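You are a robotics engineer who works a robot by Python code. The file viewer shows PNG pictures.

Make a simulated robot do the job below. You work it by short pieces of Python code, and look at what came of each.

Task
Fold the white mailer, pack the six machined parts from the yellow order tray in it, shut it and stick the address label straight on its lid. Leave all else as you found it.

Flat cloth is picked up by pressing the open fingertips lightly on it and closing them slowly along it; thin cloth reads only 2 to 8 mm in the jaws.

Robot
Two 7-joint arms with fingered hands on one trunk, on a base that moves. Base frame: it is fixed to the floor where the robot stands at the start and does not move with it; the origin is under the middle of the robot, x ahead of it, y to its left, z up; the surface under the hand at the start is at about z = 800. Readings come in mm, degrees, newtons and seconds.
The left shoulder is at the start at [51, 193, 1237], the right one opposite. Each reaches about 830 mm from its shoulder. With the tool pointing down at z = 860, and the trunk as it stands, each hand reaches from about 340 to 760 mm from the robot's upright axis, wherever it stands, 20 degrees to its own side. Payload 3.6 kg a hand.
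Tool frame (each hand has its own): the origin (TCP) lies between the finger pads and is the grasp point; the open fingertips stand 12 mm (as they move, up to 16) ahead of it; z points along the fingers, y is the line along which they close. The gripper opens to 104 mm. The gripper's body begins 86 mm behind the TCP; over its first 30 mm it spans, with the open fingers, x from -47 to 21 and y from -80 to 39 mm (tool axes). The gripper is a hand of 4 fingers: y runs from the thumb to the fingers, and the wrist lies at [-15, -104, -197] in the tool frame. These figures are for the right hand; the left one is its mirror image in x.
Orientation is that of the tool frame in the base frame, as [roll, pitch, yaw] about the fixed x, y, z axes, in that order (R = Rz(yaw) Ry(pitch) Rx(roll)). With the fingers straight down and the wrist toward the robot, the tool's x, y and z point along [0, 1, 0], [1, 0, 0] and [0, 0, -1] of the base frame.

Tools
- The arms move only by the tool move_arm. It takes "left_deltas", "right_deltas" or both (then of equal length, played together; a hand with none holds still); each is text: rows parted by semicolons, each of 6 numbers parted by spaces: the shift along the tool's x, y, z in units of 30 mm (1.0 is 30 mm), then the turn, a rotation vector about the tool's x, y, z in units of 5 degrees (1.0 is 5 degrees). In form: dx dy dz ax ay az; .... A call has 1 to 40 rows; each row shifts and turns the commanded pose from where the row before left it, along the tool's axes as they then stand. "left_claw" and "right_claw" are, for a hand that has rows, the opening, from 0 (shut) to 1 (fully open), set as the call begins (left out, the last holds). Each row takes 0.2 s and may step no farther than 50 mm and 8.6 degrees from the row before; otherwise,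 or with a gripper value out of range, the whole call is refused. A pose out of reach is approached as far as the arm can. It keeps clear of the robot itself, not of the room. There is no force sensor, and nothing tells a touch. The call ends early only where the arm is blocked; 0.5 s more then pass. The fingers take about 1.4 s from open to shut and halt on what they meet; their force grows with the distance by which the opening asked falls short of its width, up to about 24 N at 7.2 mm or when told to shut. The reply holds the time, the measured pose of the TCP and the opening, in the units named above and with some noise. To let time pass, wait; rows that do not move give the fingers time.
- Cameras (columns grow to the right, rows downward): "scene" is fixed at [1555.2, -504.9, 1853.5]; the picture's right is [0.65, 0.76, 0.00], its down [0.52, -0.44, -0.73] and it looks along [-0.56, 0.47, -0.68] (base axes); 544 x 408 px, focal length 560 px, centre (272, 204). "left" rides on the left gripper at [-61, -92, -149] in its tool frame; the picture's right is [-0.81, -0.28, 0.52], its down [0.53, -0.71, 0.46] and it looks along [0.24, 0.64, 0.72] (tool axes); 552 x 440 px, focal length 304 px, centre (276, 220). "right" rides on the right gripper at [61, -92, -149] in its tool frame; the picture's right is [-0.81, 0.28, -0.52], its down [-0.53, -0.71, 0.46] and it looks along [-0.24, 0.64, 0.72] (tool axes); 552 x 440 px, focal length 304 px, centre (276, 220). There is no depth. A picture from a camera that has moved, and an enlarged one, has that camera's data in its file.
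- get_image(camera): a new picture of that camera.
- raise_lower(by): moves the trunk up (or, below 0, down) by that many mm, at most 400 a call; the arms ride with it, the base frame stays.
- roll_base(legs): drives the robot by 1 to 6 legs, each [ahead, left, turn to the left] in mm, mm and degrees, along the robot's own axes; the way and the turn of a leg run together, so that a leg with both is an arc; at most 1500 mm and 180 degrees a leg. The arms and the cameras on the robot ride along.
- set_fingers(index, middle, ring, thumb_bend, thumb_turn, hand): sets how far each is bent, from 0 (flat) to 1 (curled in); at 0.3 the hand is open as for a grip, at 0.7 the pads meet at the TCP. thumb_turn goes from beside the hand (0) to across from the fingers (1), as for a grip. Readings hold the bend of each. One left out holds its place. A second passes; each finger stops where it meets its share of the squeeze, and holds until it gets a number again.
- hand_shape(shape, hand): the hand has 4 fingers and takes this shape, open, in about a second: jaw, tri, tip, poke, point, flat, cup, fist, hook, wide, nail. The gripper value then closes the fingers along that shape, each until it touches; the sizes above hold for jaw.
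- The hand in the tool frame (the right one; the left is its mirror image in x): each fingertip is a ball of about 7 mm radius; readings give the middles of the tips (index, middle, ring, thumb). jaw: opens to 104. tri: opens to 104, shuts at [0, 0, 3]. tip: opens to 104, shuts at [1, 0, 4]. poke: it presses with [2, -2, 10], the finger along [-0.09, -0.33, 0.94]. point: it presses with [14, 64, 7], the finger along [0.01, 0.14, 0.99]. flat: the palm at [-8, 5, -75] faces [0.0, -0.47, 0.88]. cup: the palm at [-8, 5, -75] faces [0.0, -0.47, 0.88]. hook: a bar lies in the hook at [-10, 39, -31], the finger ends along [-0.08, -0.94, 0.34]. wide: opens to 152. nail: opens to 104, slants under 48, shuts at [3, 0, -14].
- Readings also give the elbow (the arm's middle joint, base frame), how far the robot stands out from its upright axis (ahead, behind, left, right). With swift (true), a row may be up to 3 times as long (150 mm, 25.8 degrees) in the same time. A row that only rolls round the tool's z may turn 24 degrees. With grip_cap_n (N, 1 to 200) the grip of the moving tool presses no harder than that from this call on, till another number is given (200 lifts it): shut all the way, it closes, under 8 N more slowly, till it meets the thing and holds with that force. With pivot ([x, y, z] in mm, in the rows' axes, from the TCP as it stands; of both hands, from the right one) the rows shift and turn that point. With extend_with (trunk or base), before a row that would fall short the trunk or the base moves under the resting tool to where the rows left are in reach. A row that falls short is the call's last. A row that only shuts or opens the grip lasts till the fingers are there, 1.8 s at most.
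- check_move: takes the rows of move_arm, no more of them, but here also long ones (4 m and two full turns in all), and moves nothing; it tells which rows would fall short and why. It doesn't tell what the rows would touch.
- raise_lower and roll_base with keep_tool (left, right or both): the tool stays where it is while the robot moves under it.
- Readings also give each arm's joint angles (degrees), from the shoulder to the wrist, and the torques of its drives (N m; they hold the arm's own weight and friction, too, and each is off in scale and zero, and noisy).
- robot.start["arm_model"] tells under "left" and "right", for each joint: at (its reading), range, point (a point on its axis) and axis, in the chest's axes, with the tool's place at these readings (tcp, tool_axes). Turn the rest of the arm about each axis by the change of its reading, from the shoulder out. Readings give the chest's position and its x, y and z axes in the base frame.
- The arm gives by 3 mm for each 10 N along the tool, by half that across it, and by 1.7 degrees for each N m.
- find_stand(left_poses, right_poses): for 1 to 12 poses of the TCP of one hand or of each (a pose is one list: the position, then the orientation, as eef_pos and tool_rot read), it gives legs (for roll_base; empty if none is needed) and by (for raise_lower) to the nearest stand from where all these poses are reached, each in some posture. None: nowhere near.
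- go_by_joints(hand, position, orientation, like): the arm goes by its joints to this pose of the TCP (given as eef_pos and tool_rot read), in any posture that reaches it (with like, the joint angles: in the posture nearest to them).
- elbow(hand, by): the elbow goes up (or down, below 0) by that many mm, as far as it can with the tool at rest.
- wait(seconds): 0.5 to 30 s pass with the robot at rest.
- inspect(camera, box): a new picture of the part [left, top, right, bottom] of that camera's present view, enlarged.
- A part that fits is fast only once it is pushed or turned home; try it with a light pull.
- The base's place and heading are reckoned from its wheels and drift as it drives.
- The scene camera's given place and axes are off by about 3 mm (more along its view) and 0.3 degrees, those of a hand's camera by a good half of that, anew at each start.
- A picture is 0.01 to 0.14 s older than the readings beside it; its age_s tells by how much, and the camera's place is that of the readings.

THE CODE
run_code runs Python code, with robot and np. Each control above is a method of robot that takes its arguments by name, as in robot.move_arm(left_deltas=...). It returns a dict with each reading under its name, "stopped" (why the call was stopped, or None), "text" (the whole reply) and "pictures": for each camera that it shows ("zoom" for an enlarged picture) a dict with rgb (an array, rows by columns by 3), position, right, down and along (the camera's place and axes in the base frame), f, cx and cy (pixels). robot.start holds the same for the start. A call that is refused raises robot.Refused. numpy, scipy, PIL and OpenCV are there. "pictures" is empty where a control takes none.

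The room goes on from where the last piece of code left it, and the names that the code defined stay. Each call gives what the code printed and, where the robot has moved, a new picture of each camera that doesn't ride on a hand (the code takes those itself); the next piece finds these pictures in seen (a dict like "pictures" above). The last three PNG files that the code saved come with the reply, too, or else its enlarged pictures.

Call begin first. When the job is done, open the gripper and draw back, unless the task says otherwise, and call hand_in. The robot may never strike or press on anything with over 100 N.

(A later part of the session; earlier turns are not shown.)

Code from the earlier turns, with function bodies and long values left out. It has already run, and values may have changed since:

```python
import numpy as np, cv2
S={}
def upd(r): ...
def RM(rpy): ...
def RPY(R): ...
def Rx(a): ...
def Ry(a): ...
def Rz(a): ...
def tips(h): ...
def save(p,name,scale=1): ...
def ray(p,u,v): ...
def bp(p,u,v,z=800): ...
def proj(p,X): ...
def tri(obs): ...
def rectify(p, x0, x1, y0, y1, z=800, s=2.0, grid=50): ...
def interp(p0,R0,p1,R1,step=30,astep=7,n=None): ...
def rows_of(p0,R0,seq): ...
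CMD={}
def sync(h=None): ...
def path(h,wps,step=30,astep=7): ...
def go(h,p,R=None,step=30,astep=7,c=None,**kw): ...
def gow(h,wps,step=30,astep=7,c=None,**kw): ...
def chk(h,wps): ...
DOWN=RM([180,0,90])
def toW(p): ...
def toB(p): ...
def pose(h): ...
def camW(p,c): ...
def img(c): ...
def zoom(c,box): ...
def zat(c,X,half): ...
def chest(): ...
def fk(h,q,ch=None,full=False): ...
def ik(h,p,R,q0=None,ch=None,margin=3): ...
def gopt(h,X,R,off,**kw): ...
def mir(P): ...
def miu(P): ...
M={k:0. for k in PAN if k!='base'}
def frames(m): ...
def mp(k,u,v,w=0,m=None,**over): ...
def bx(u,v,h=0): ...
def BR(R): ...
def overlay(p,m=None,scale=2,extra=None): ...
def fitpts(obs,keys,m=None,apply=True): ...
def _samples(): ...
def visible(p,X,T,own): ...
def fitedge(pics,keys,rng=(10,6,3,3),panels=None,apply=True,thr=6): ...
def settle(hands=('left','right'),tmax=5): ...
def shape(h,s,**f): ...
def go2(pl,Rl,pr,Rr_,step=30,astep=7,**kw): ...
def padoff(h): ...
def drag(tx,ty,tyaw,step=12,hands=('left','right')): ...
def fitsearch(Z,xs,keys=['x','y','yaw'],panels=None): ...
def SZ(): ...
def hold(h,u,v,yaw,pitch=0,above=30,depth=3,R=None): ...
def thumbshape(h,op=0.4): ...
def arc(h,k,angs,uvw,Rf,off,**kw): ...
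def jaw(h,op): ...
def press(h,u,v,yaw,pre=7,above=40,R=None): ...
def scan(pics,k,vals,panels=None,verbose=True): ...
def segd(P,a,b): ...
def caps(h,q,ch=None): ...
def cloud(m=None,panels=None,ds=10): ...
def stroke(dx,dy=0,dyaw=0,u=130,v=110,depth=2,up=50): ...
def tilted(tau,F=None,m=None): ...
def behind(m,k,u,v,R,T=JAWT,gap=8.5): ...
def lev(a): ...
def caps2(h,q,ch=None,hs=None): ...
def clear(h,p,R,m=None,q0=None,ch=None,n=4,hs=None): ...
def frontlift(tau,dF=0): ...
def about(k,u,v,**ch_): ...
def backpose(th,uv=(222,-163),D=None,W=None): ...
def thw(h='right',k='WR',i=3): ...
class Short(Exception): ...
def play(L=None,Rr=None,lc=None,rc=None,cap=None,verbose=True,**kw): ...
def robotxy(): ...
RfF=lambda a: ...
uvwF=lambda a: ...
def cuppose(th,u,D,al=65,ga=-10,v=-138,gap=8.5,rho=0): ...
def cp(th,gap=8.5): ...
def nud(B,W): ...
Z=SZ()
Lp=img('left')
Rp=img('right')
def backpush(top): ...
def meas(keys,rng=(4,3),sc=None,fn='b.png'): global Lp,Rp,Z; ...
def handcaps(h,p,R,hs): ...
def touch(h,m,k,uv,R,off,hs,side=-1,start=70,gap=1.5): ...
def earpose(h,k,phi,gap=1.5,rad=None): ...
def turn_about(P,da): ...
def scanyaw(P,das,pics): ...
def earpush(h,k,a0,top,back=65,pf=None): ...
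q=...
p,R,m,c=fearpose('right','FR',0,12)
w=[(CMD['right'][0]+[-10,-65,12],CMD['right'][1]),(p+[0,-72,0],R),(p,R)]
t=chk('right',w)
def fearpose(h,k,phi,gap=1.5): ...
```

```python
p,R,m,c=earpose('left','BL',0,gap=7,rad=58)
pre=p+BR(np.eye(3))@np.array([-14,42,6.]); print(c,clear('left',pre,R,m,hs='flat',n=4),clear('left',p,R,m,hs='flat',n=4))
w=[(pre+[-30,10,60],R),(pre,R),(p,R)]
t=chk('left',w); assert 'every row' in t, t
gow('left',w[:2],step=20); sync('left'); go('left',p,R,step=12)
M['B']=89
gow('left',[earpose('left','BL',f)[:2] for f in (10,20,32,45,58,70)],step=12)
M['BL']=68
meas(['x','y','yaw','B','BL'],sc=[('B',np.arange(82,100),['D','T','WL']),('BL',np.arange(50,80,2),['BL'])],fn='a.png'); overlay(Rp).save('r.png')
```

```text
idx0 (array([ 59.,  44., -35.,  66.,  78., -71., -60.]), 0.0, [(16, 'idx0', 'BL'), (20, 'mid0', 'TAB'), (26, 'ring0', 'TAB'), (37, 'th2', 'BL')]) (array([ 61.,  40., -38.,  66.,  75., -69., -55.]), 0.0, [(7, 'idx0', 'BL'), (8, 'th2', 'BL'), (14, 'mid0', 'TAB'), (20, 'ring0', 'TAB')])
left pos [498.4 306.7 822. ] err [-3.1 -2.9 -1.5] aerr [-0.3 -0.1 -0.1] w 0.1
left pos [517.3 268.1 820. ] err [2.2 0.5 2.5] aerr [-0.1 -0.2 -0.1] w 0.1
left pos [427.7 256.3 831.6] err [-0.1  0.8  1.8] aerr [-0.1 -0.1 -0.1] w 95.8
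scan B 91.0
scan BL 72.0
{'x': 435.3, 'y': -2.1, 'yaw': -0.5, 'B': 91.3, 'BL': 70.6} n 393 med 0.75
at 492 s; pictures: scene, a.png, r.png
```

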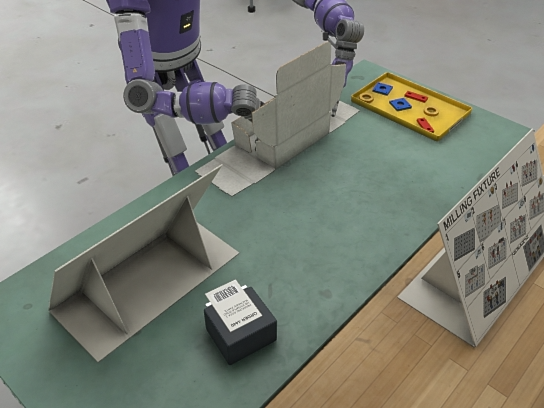

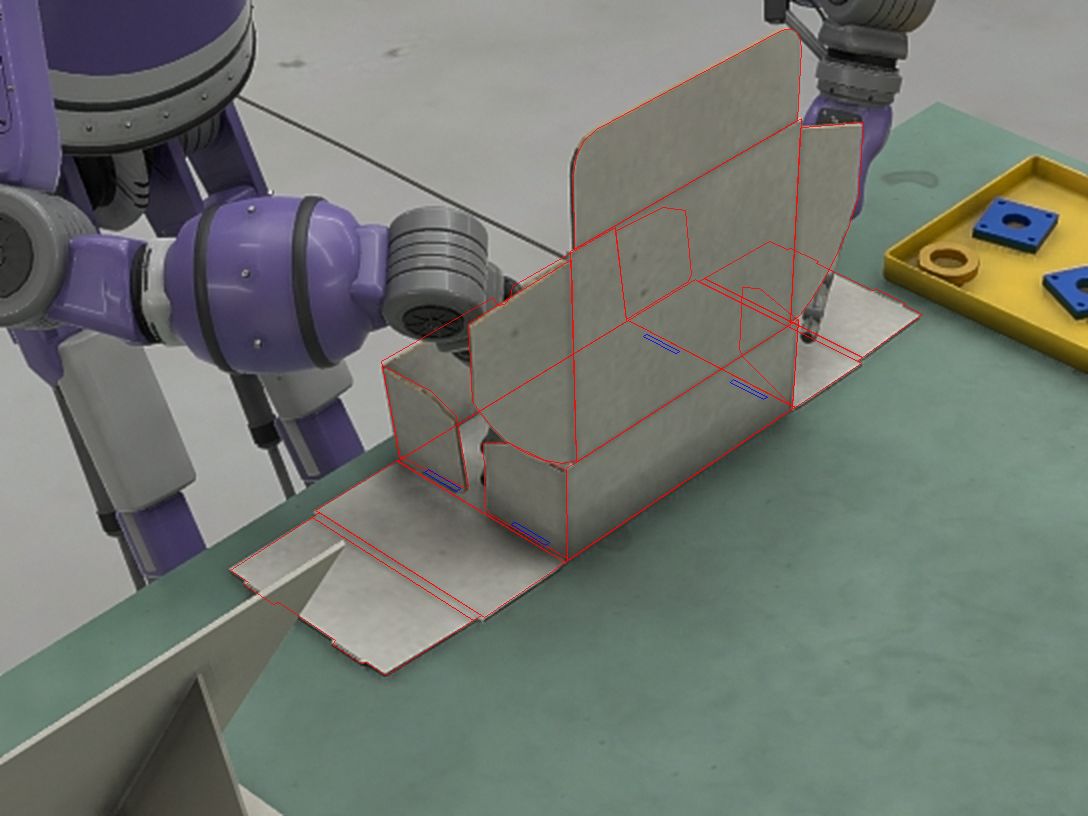

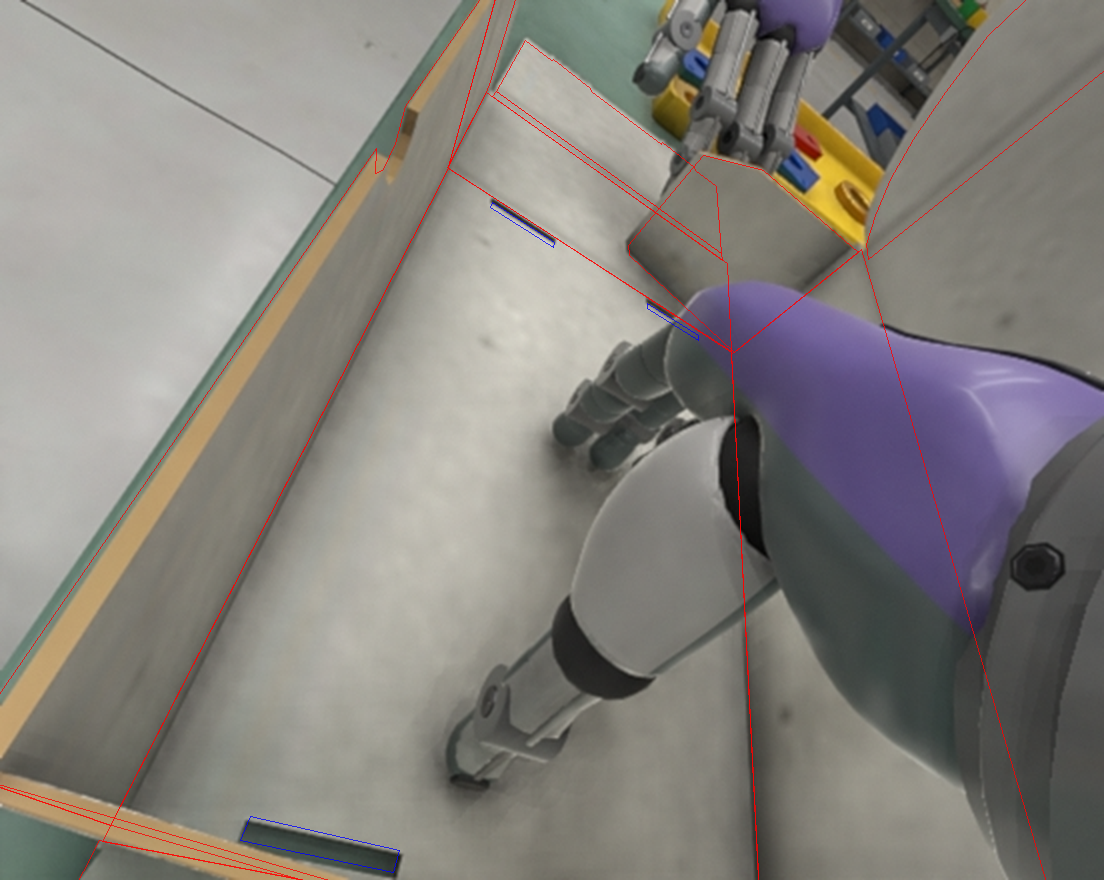

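```python
def meas(keys,rng=(4,3),sc=None,fn='b.png'):
    global Z,Lp,Rp
    Z=SZ(); Lp=img('left'); Rp=img('right')
    for k,vals,pan in (sc or []): scan([Z,Lp,Rp],k,np.array(vals,float),pan)
    fitedge([Z,Lp,Rp],keys,rng=rng)
    if fn: overlay(Z).save(fn)
def earpush(h,k,a0,top,back=65,pf=None):
    pf=pf or earpose
    gow(h,[pf(h,k,f)[:2] for f in list(np.arange(a0,top,11))+[top]],step=12)
    gow(h,[pf(h,k,f)[:2] for f in np.arange(top-8,back-1,-9)],step=10)
    meas(['x','y','yaw','B','F',k],sc=[('B',np.arange(80,95),['D','T','WL']),('F',np.arange(74,93),['F']),(k,np.arange(back-6,110,1.5),[k])],fn='a.png')
M['B']=90
earpush('left','BL',80,131,66)
M['F']=85
p,R,m,c=fearpose('left','FL',0,20)
w=[(CMD['left'][0]+[-10,65,12],CMD['left'][1]),(p+[0,72,0],R),(p,R)]
t=chk('left',w); assert 'every row' in t, t
gow('left',w[:2],step=25); sync('left'); go('left',*w[2],step=15)
earpush('left','FL',0,132,66,pf=fearpose); overlay(Lp).save('l.png'); overlay(Rp).save('r.png')
```

```text
left pos [425.7 191.9 830. ] err [1.9 1.8 1. ] aerr [-0.1 -0.1 -0. ] w 95.8
left pos [429.2 257.  829.5] err [0.5 0.4 0.5] aerr [ 0.  -0.1 -0.1] w 95.8
scan B 90.0
scan F 82.0
scan BL 64.5
{'x': 434.7, 'y': -2.2, 'yaw': -0.3, 'B': 89.6, 'F': 80.1, 'BL': 63.1} n 351 med 0.59
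left pos [247.  332.3 846.9] err [2.8 1.1 1.1] aerr [ 0.  -0.2  0. ] w 95.8
left pos [243.7 258.4 845.1] err [-0.6 -0.8 -0.7] aerr [ 0.1 -0.2  0. ] w 95.8
left pos [419.4 183.7 880.1] err [-2.6 -1.6 -0.6] aerr [ 0.2  0.3 -0.4] w 95.8
left pos [363.7 251.6 869.9] err [-1.8  0.  -1.6] aerr [-0. -0. -0.] w 95.8
scan B 90.0
scan F 80.0
scan FL 87.0
{'x': 435.1, 'y': -2.2, 'yaw': -0.4, 'B': 89.6, 'F': 79.5, 'FL': 86.0} n 325 med 0.55
at 510 s; pictures: scene, a.png, l.png, r.png
```

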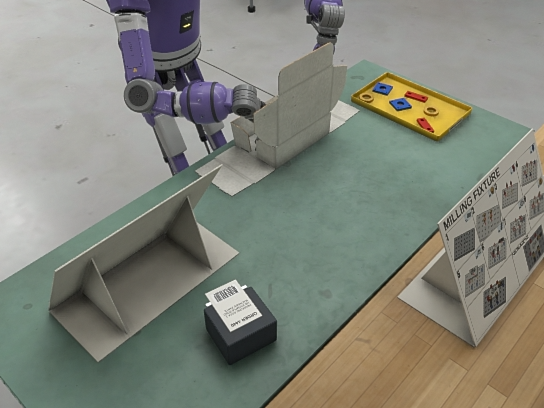

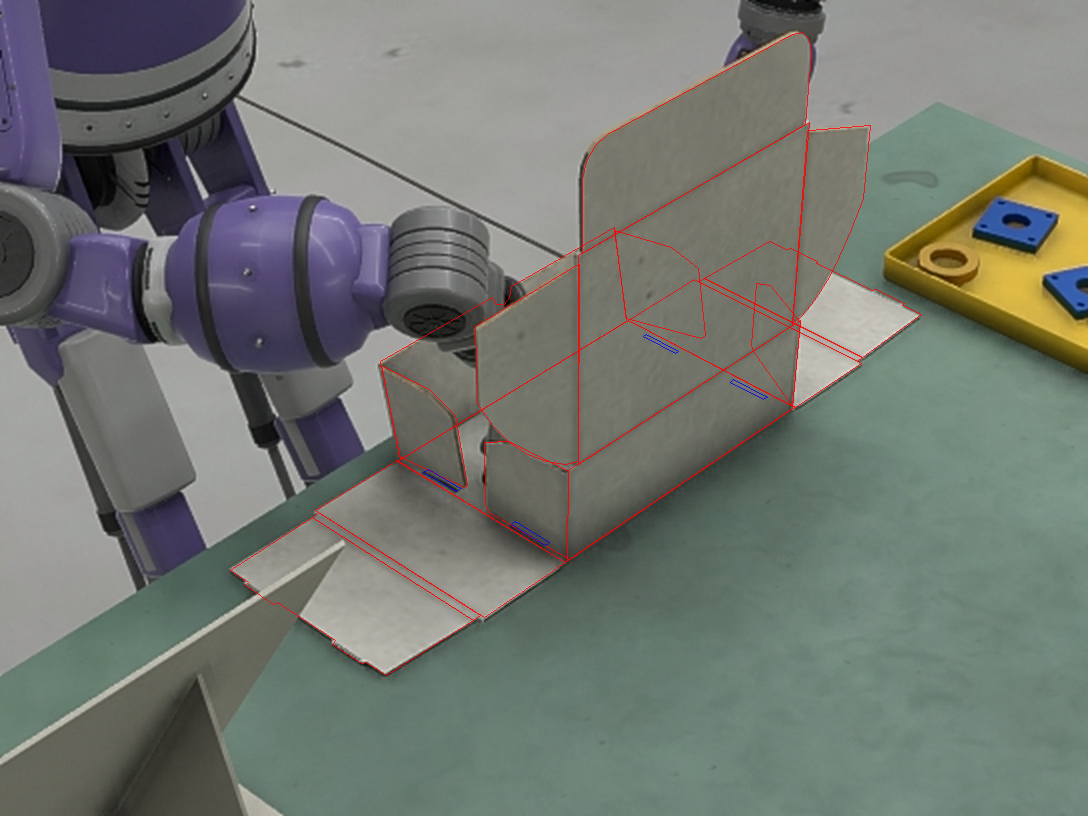

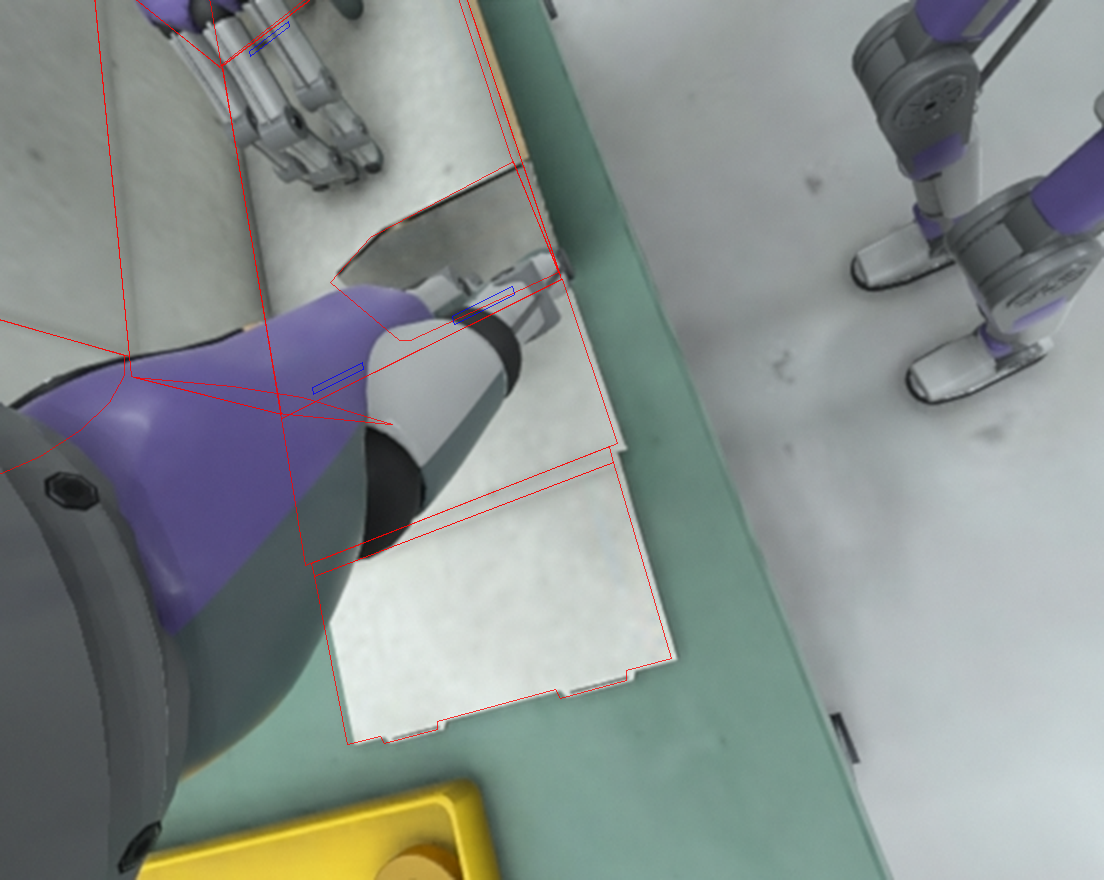

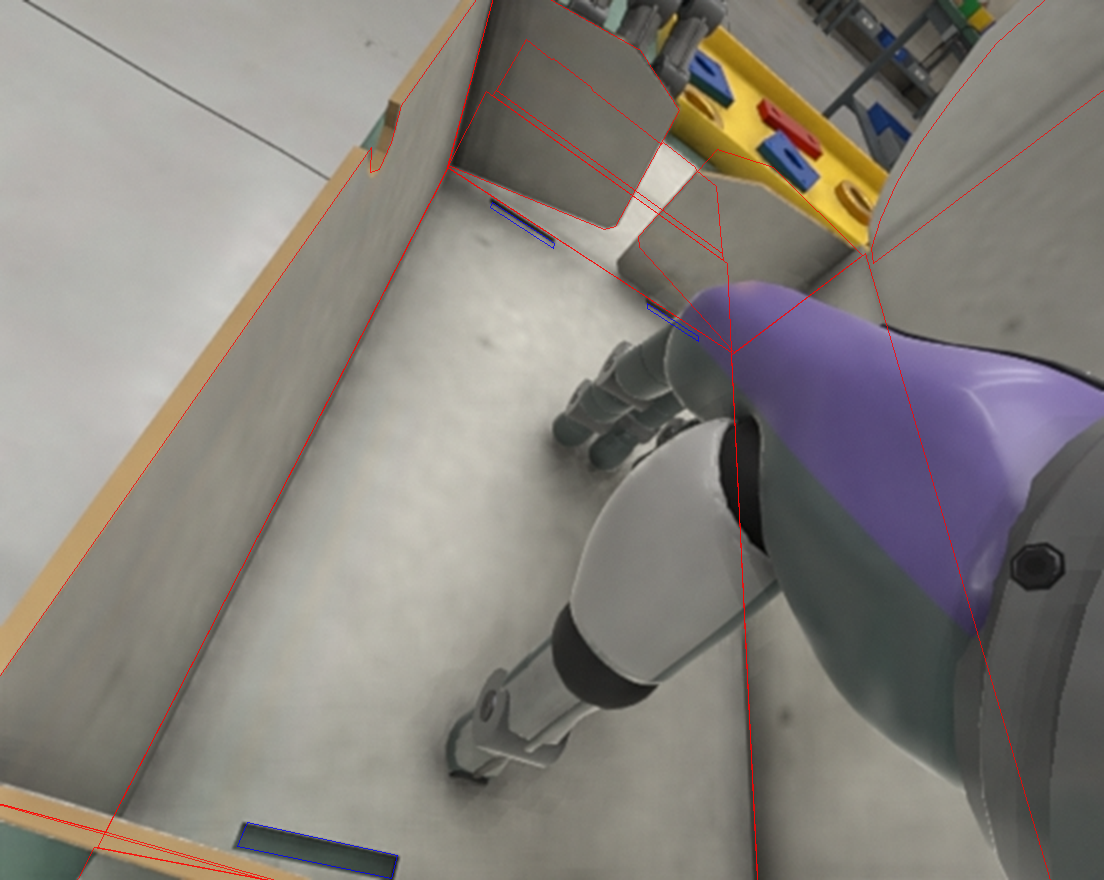

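```python
scan([Rp],'BL',np.arange(70,100,1.),['BL']); fitedge([Z,Lp,Rp],['BL','FL','FR','BR','F','B'],rng=(3,3))
go('left',CMD['left'][0]+[0,45,25],None,step=15,verbose=False)
go('right',CMD['right'][0]+[0,0,22],None,step=10,verbose=False)
go('right',bx(5,-10,115),BR(Rz(85)@DOWN),step=15,verbose=False)
upd(robot.roll_base(legs=[[-55,0,0]])); sync(); print(robotxy())
meas(['x','y','yaw'],fn=None)
press('right',12,0,85,pre=6,above=100)
x0=M['x']; drag(x0-55,M['y'],0,step=12,hands=('right',))
Z=SZ(); fitsearch(Z,np.arange(x0-60,x0+5,3),panels=['R','R2','L2','L','D','T','WL','WR','B']); meas(['x','y','yaw','B','F'],fn='a.png')
```

```text
scan BL 73.0
{'BL': 76.0, 'FL': 85.8, 'FR': 85.5, 'BR': 89.9, 'F': 79.5, 'B': 89.7} n 312 med 0.42
(array([-79.8, -12.6]), 0.5)
{'x': 435.4, 'y': -2.7, 'yaw': -0.5} n 306 med 0.5
right pos [449.5  -3.3 813.4] err [ 2.2 -0.5  4.6] aerr [ 0.7 -0.1 -0.1] w 92.6
[[448.8, 51.1, 810.2], [465.1, 48.6, 810.5], [482.7, 47.4, 813.3], [444.5, -57.6, 809.4]] [62.8, 10.9, -41.2, 63.5, 64.8, -71.1, -59.5] [10.15, 0.0, 2.36, 1.71, -0.39, 0.31, 0.06]
right pos [396.   -2.8 814.6] err [ 3.6 -0.1  5.8] aerr [ 0.8 -0.7 -0.2] w 94.1
{'x': 384.4, 'y': -1.6, 'yaw': 0.4} n 171 med 0.47
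{'x': 384.1, 'y': -0.7, 'yaw': 0.4, 'B': 89.6, 'F': 80.4} n 334 med 0.52
at 522 s; pictures: scene, a.png
```

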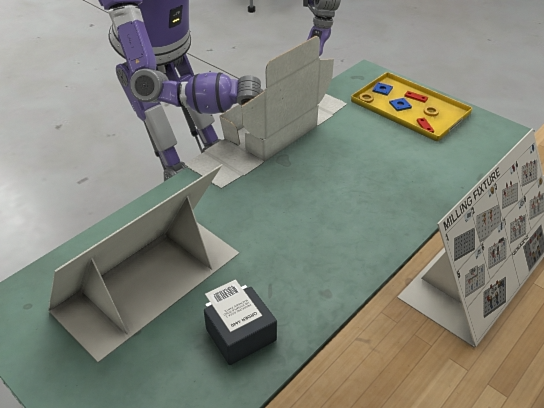

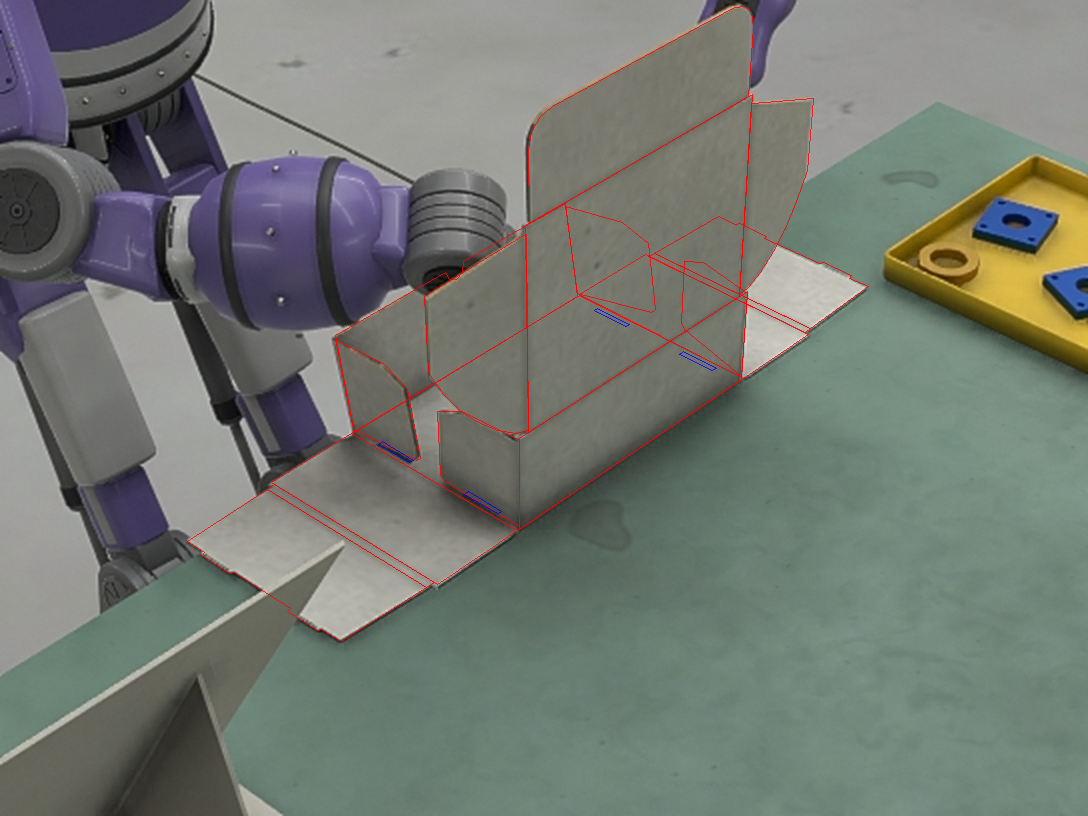

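```python
drag(M['x']-10,M['y'],M['yaw'],step=6,hands=('right',))
go('right',CMD['right'][0]+[0,0,22],None,step=10,verbose=False)
press('right',-5,-42,82,pre=8,above=20)
go('left',bx(-30,250,150),BR(Rz(-55)@DOWN))
THL=thumbshape('left'); sync('left')
meas(['x','y','yaw','B','F','BL','FL'],sc=[('BL',np.arange(70,100,1.),['BL'])],fn=None)
overlay(Lp).save('l.png'); overlay(Rp).save('r.png'); zz=zat('left',bx(0,125,50),110); overlay(zz).save('a.png')
```

```text
right pos [386.6  -3.5 813.2] err [ 4.3 -0.8  4.4] aerr [ 0.7 -0.7 -0.2] w 91.3
right pos [371.2 -40.1 812.9] err [1.8 2.6 7.2] aerr [ 1.  -0.3 -0. ] w 90.5
[[372.4, 14.2, 809.9], [388.2, 11.4, 810.9], [406.0, 9.4, 813.1], [364.3, -94.2, 808.6]] [48.7, 23.6, -39.6, 91.0, 62.4, -71.7, -48.0] [5.73, 3.52, 1.33, 0.56, -0.84, -0.32, 0.03]
left pos [342.7 248.2 949.1] err [ 0.6 -0.8 -0.9] aerr [0.  0.1 0.2] w 95.8
[0.0, 0.01, 0.0, 0.41, 1.0] [[-12.0, 96.2, -25.3], [10.0, 105.4, -18.6], [33.1, 96.5, -23.9], [-1.2, -28.5, -14.7]]
scan BL 99.0
{'x': 374.7, 'y': -0.8, 'yaw': 0.3, 'B': 88.7, 'F': 82.1, 'BL': 97.5, 'FL': 87.4} n 222 med 0.63
at 540 s; pictures: scene, l.png, r.png, a.png
```

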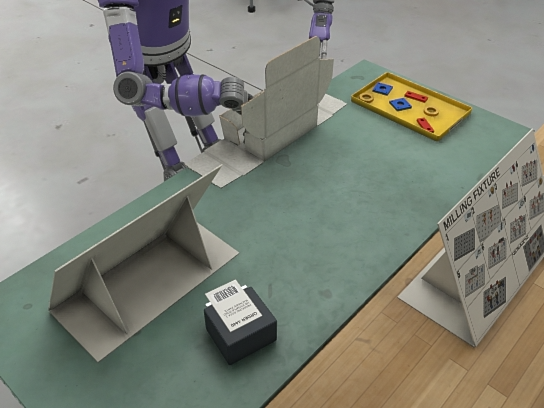

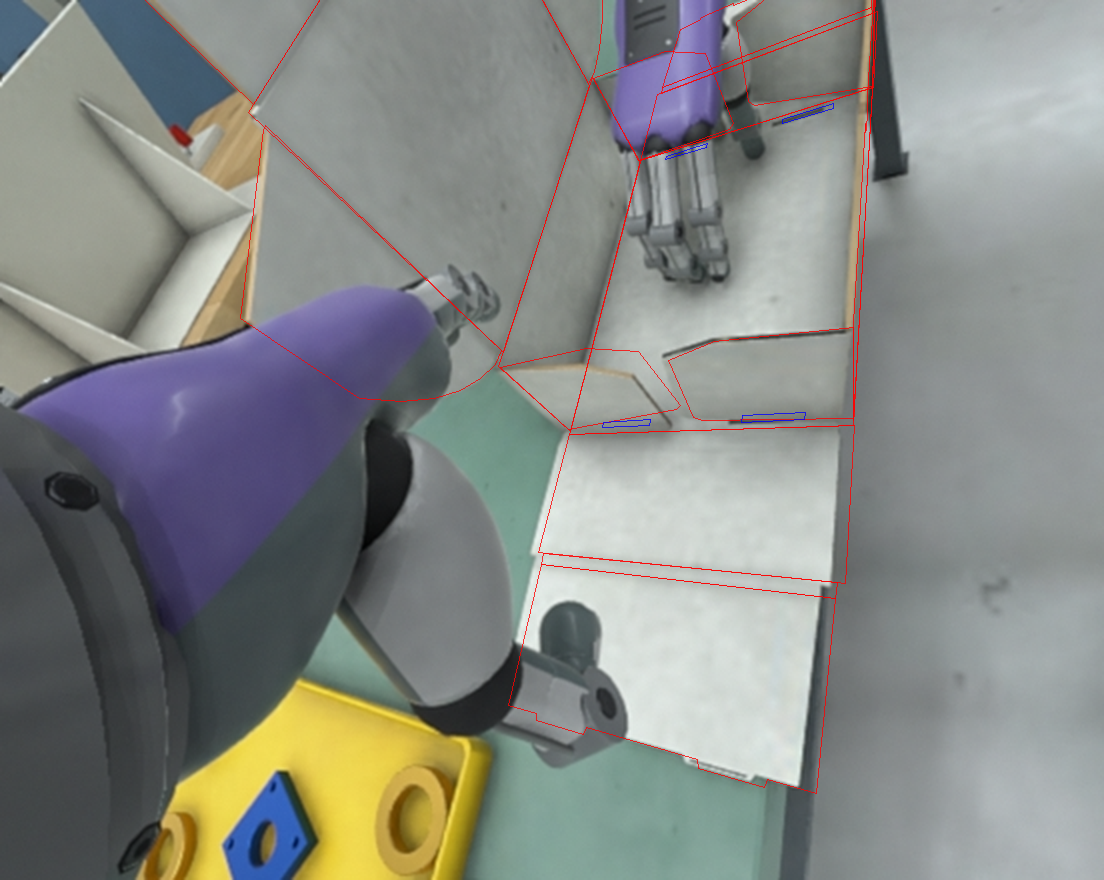

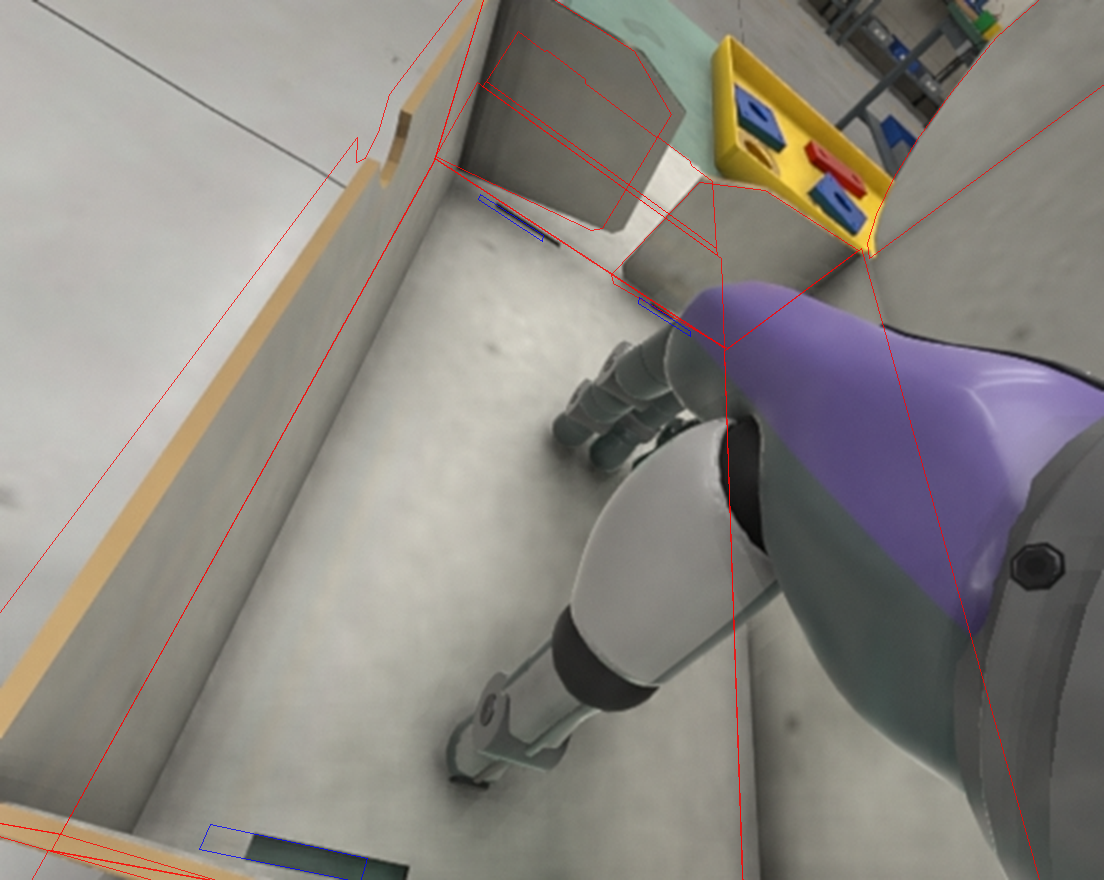

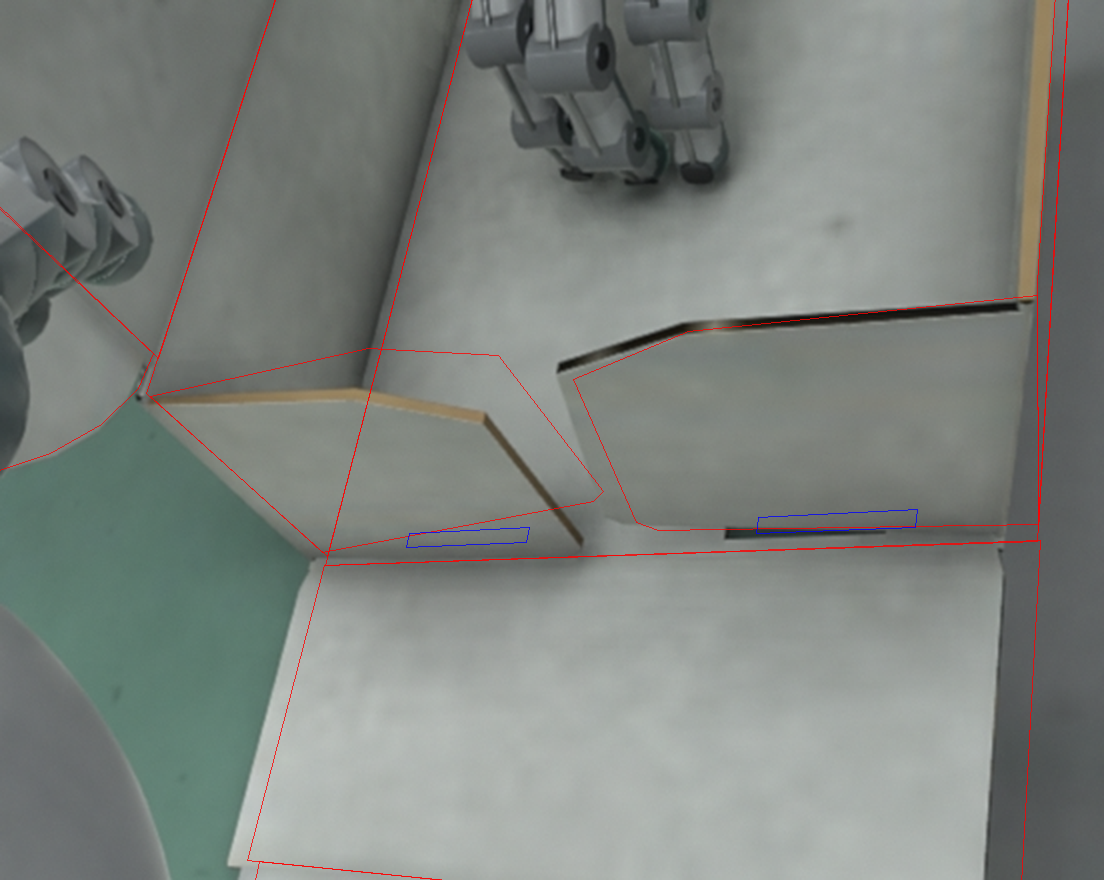

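```python
M.update(x=379.5,BL=88,F=80,B=89.6,FL=86); fitedge([Z,Lp,Rp,zz],['x','y','yaw','B','F','BL','FL'],rng=(4,3,2))
Rf=BR(Ry(-20)@DOWN)
def fn_(a): return mp('F',-152,85,-9,F=a)-Rf@THL
w=[(fn_(62)+[0,60,45],Rf),(fn_(62),Rf)]
t=chk('left',w); assert 'every row' in t, t
print(clear('left',fn_(92),Rf,hs='thumb',n=5))
gow('left',w,step=20); sync('left')
gow('left',[(fn_(a),Rf) for a in (72,78,83,87,90,93)],step=6); upd(robot.wait(seconds=1))
gow('left',[(fn_(a),Rf) for a in (90,87,82,74)],step=6)
meas(['x','y','yaw','B','F','FL','FR'],sc=[('F',np.arange(78,93,1.),['F','FR','FL'])],fn='a.png'); overlay(Rp).save('r.png')
```

```text
{'x': 382.1, 'y': -0.6, 'yaw': 0.6, 'B': 89.3, 'F': 79.2, 'BL': 89.1, 'FL': 87.4} n 359 med 0.27
(array([  8.,  17., -30., 131., -26., -65.,  38.]), 0.0, [(-4, 'th2', 'F'), (11, 'th1', 'F'), (21, 'th0', 'F'), (36, 'ring0', 'BL'), (41, 'palmB', 'FL')])
left pos [289.5  83.4 855.7] err [ 0.9 -1.2  3.3] aerr [-0.3 -0.1 -0. ] w 110.5
left pos [322.9  86.7 864.1] err [ 0.4  1.7 -0.7] aerr [-0.   0.1 -0. ] w 111.2
left pos [300.6  86.  857.7] err [-0.2  1.3 -1.7] aerr [-0.   0.1 -0.1] w 111.2
scan F 89.0
{'x': 383.8, 'y': -0.8, 'yaw': 0.3, 'B': 89.6, 'F': 89.8, 'FL': 86.4, 'FR': 83.5} n 377 med 0.36
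at 547 s; pictures: scene, a.png, r.png
```

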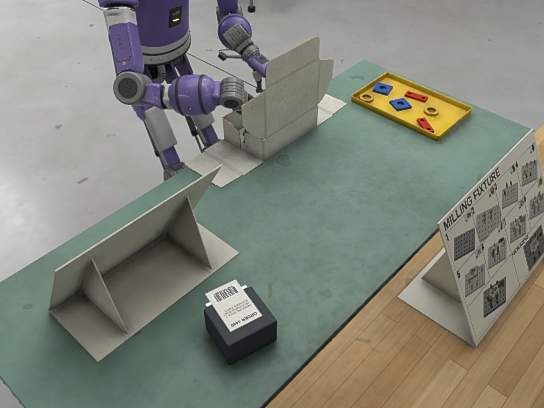

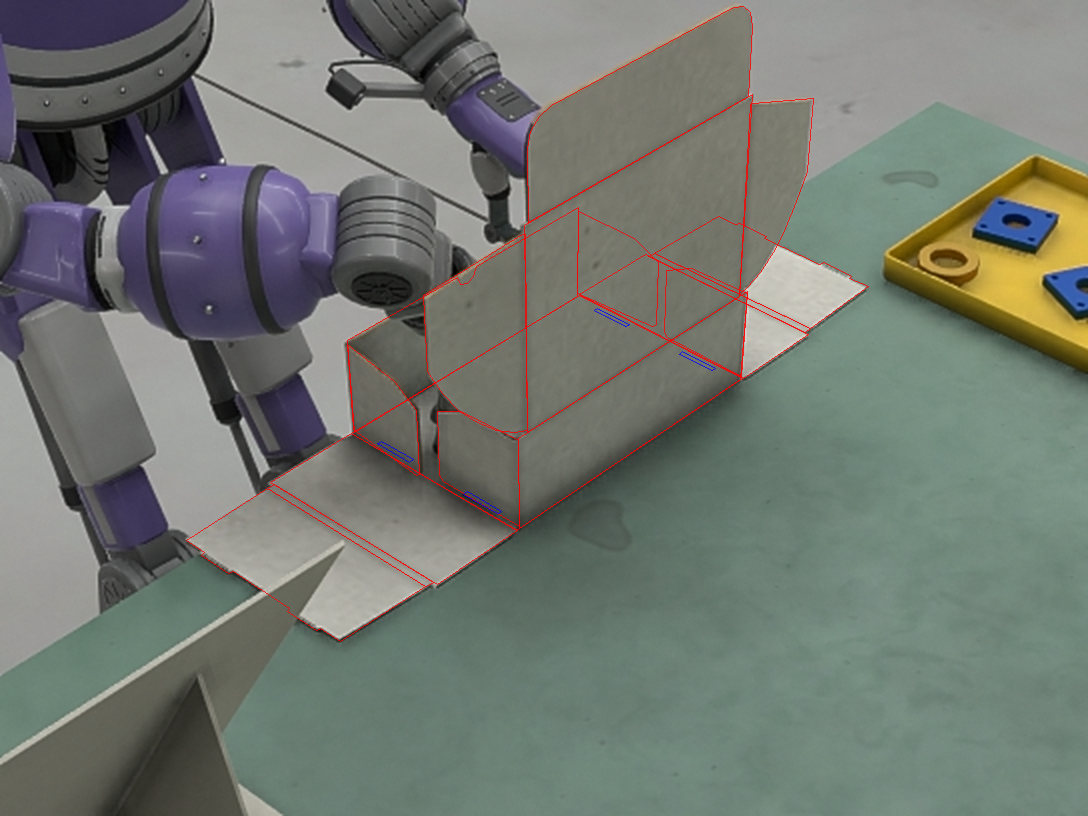

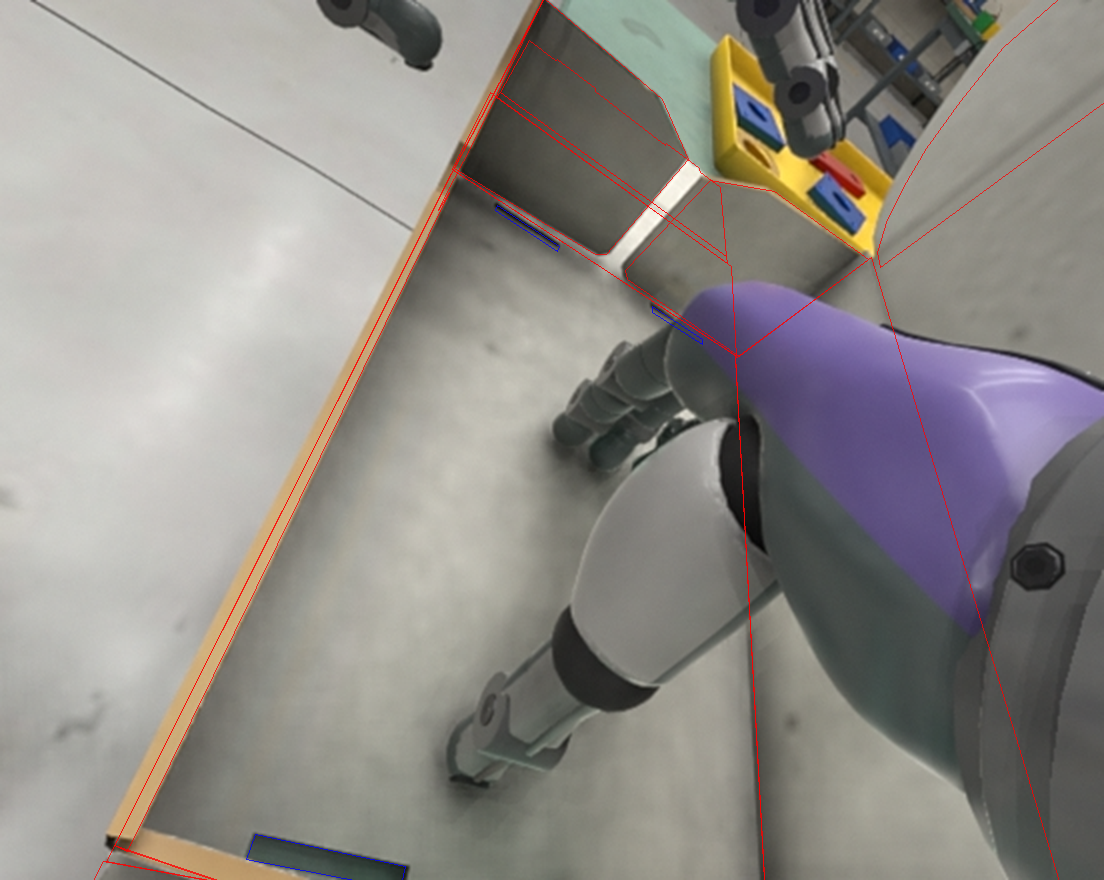

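```python
def sidepose(h,th,fl=None,w=-9):
    s=1 if h=='left' else -1; k='L' if h=='left' else 'R'
    fl=min(11,th*0.3) if fl is None else fl
    m=dict(M); m.update({k:th,k+'1':fl,k+'2':fl})
    u=np.interp(th,[0,3,10,18,40],[-72.5,-72.5,-66,-62,-8]); v=np.interp(th,[0,10,40,70],[276,281,281,277])
    yaw=np.interp(th,[3,18,40],[35,65,85]); pit=np.interp(th,[0,40,90],[-20,-18,-10])
    R=BR(Rz(-s*yaw)@Ry(pit)@DOWN); TH_=np.array(S[h+'_fingertips'][3])
    return mp(k+'2',u,s*v,w,m=m)-R@TH_,R,m
q=None
for th in (0,10,18,40,65,90):
    p,R,m=sidepose('left',th); o=clear('left',p,R,m,q,hs='thumb',n=6); q=o[0]; print(th,p,o[0],o[1],[x for x in o[2] if x[2]!='TAB'][:4])
p,R,m=sidepose('left',0,w=-14)
pre=p+[-30,10,0]
w=[(CMD['left'][0]+[-12,90,25],Rf),(pre+[0,0,75],R),(pre,R)]
t=chk('left',w); assert 'every row' in t, t
gow('left',w,step=22); sync('left'); go('left',p,R,step=8); print(tips('left')[3])
gow('left',[sidepose('left',t)[:2] for t in (0,2,4,7,10,14,18)],step=10)
M.update(sidepose('left',18)[2]); meas(['x','y','yaw','L','L2'],rng=(8,4),fn='a.png'); overlay(Lp).save('l.png'); print(thw('left','L2'))
```

```text
0 [336.49 257.7  788.43] [  4.  44.  -3. 102.  81. -32. -50.] 0.0 [(9, 'th1', 'L2'), (22, 'th0', 'L2'), (33, 'mid0', 'L1'), (35, 'ring0', 'L2')]
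10 [338.01 255.29 822.34] [  9.  47.  -2. 100.  94. -46. -62.] 0.0 [(2, 'th2', 'L2'), (4, 'th1', 'L2'), (15, 'th0', 'L2'), (43, 'palmB', 'L2')]
18 [334.83 243.33 848.65] [ 19.  49.  -6.  97. 100. -61. -71.] 0.0 [(2, 'th2', 'L2'), (9, 'th1', 'L2'), (16, 'th0', 'L2'), (38, 'idx0', 'FL')]
40 [378.54 200.17 907.88] [ 45.  43. -18.  87. 100. -83. -73.] 0.0 [(3, 'th2', 'L2'), (22, 'th1', 'L2'), (26, 'th0', 'L2'), (40, 'palmB', 'L2')]
65 [378.84 143.42 936.44] [ 49.  40. -22.  96.  92. -81. -59.] 0.0 [(3, 'th2', 'L2'), (26, 'th1', 'L2'), (31, 'th0', 'L2'), (36, 'palmB', 'L2')]
90 [379.16  79.6  940.7 ] [ 54.  34. -29. 101.  82. -81. -48.] 0.0 [(3, 'th2', 'L2'), (26, 'th1', 'L2'), (36, 'palmB', 'L2'), (38, 'th0', 'L2')]
left pos [306.7 269.5 782.5] err [ 0.2  1.8 -0.9] aerr [-0.  -0.4  0.3] w 111.2
left pos [333.9 255.9 783.2] err [-2.6 -1.8 -0.2] aerr [ 0.1  0.3 -0.2] w 111.4
[306.06 273.75 787.31]
left pos [335.6 241.  847.8] err [ 0.1 -1.3 -1. ] aerr [-0.2  0.5 -0.3] w 111.7
{'x': 385.4, 'y': -0.0, 'yaw': -1.3, 'L': 16.8, 'L2': 8.3} n 519 med 0.76
[-71.2  277.29  -8.1 ]
at 555 s; pictures: scene, a.png, l.png
```

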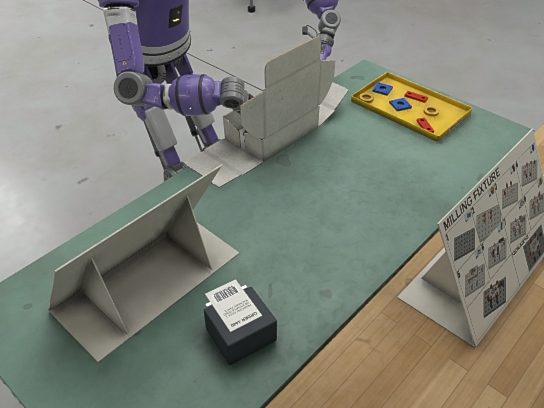

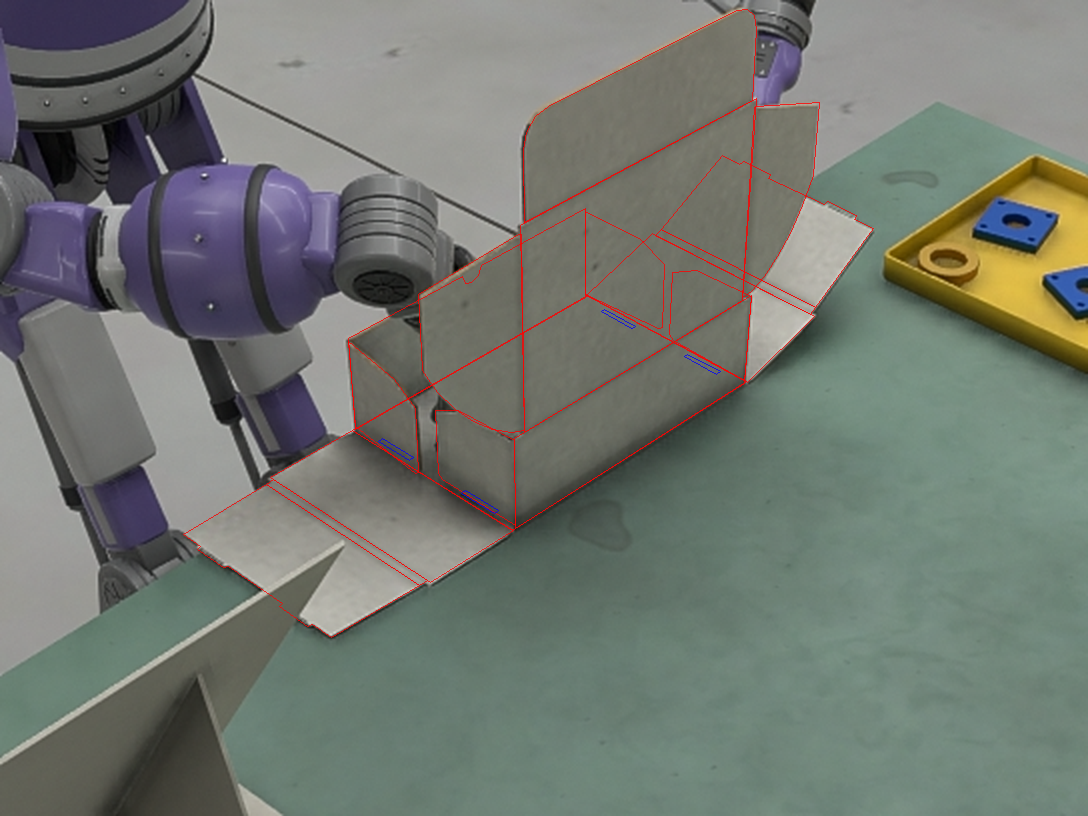

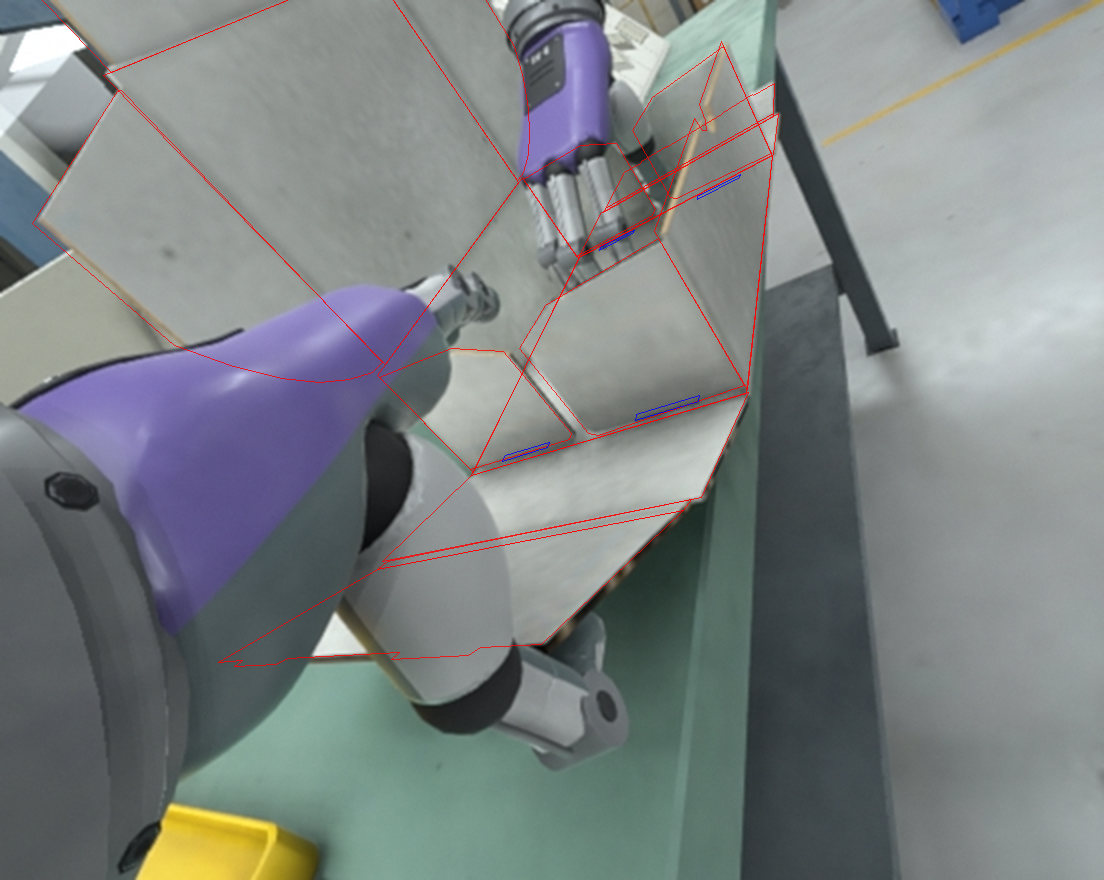

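```python
import os
meas(['x','y','yaw','L','L1','L2'])
save(Lp,'l.png',2); save(Rp,'r.png',2)
print({k:round(v,1) for k,v in M.items()})
print(pose('left'),S['left_joint angles'],tips('left'))
print(pose('right'),S['right_joint angles'],tips('right'))
```

```text
{'x': 385.4, 'y': -0.2, 'yaw': -1.4, 'L': 16.0, 'L1': 19.6, 'L2': -5.5} n 489 med 0.63
{'F': 89.8, 'B': 89.6, 'FL': 86.4, 'FR': 83.5, 'BL': 89.1, 'BR': 89.9, 'L': 16.0, 'R': 0.0, 'L1': 19.6, 'R1': 0.0, 'L2': -5.5, 'R2': 0.0, 'D': 0.7, 'WL': 0.0, 'WR': 20.4, 'T': 0, 'x': 385.4, 'y': -0.2, 'z': 801.5, 'yaw': -1.4, 'pitch': 0, 'roll': 0}
(array([335.57, 241.  , 847.8 ]), array([[ 0.91,  0.4 ,  0.13],
       [ 0.42, -0.86, -0.3 ],
       [-0.01,  0.33, -0.94]])) [82.9, 73.5, -101.8, 95.9, -19.6, 30.4, 73.3] [[360.05 161.25 903.29]
 [384.57 160.67 899.78]
 [401.23 179.63 901.67]
 [320.49 270.35 852.27]]
(array([372.16, -40.36, 813.  ]), array([[-0.99,  0.14,  0.01],
       [ 0.14,  0.99,  0.01],
       [-0.01,  0.02, -1.  ]])) [48.7, 23.5, -39.5, 91.0, 62.1, -71.5, -47.7] [[373.76  14.01 809.91]
 [390.81  11.   810.02]
 [407.36   8.93 813.24]
 [363.83 -93.35 808.75]]
at 555 s; pictures: b.png, l.png, r.png
```

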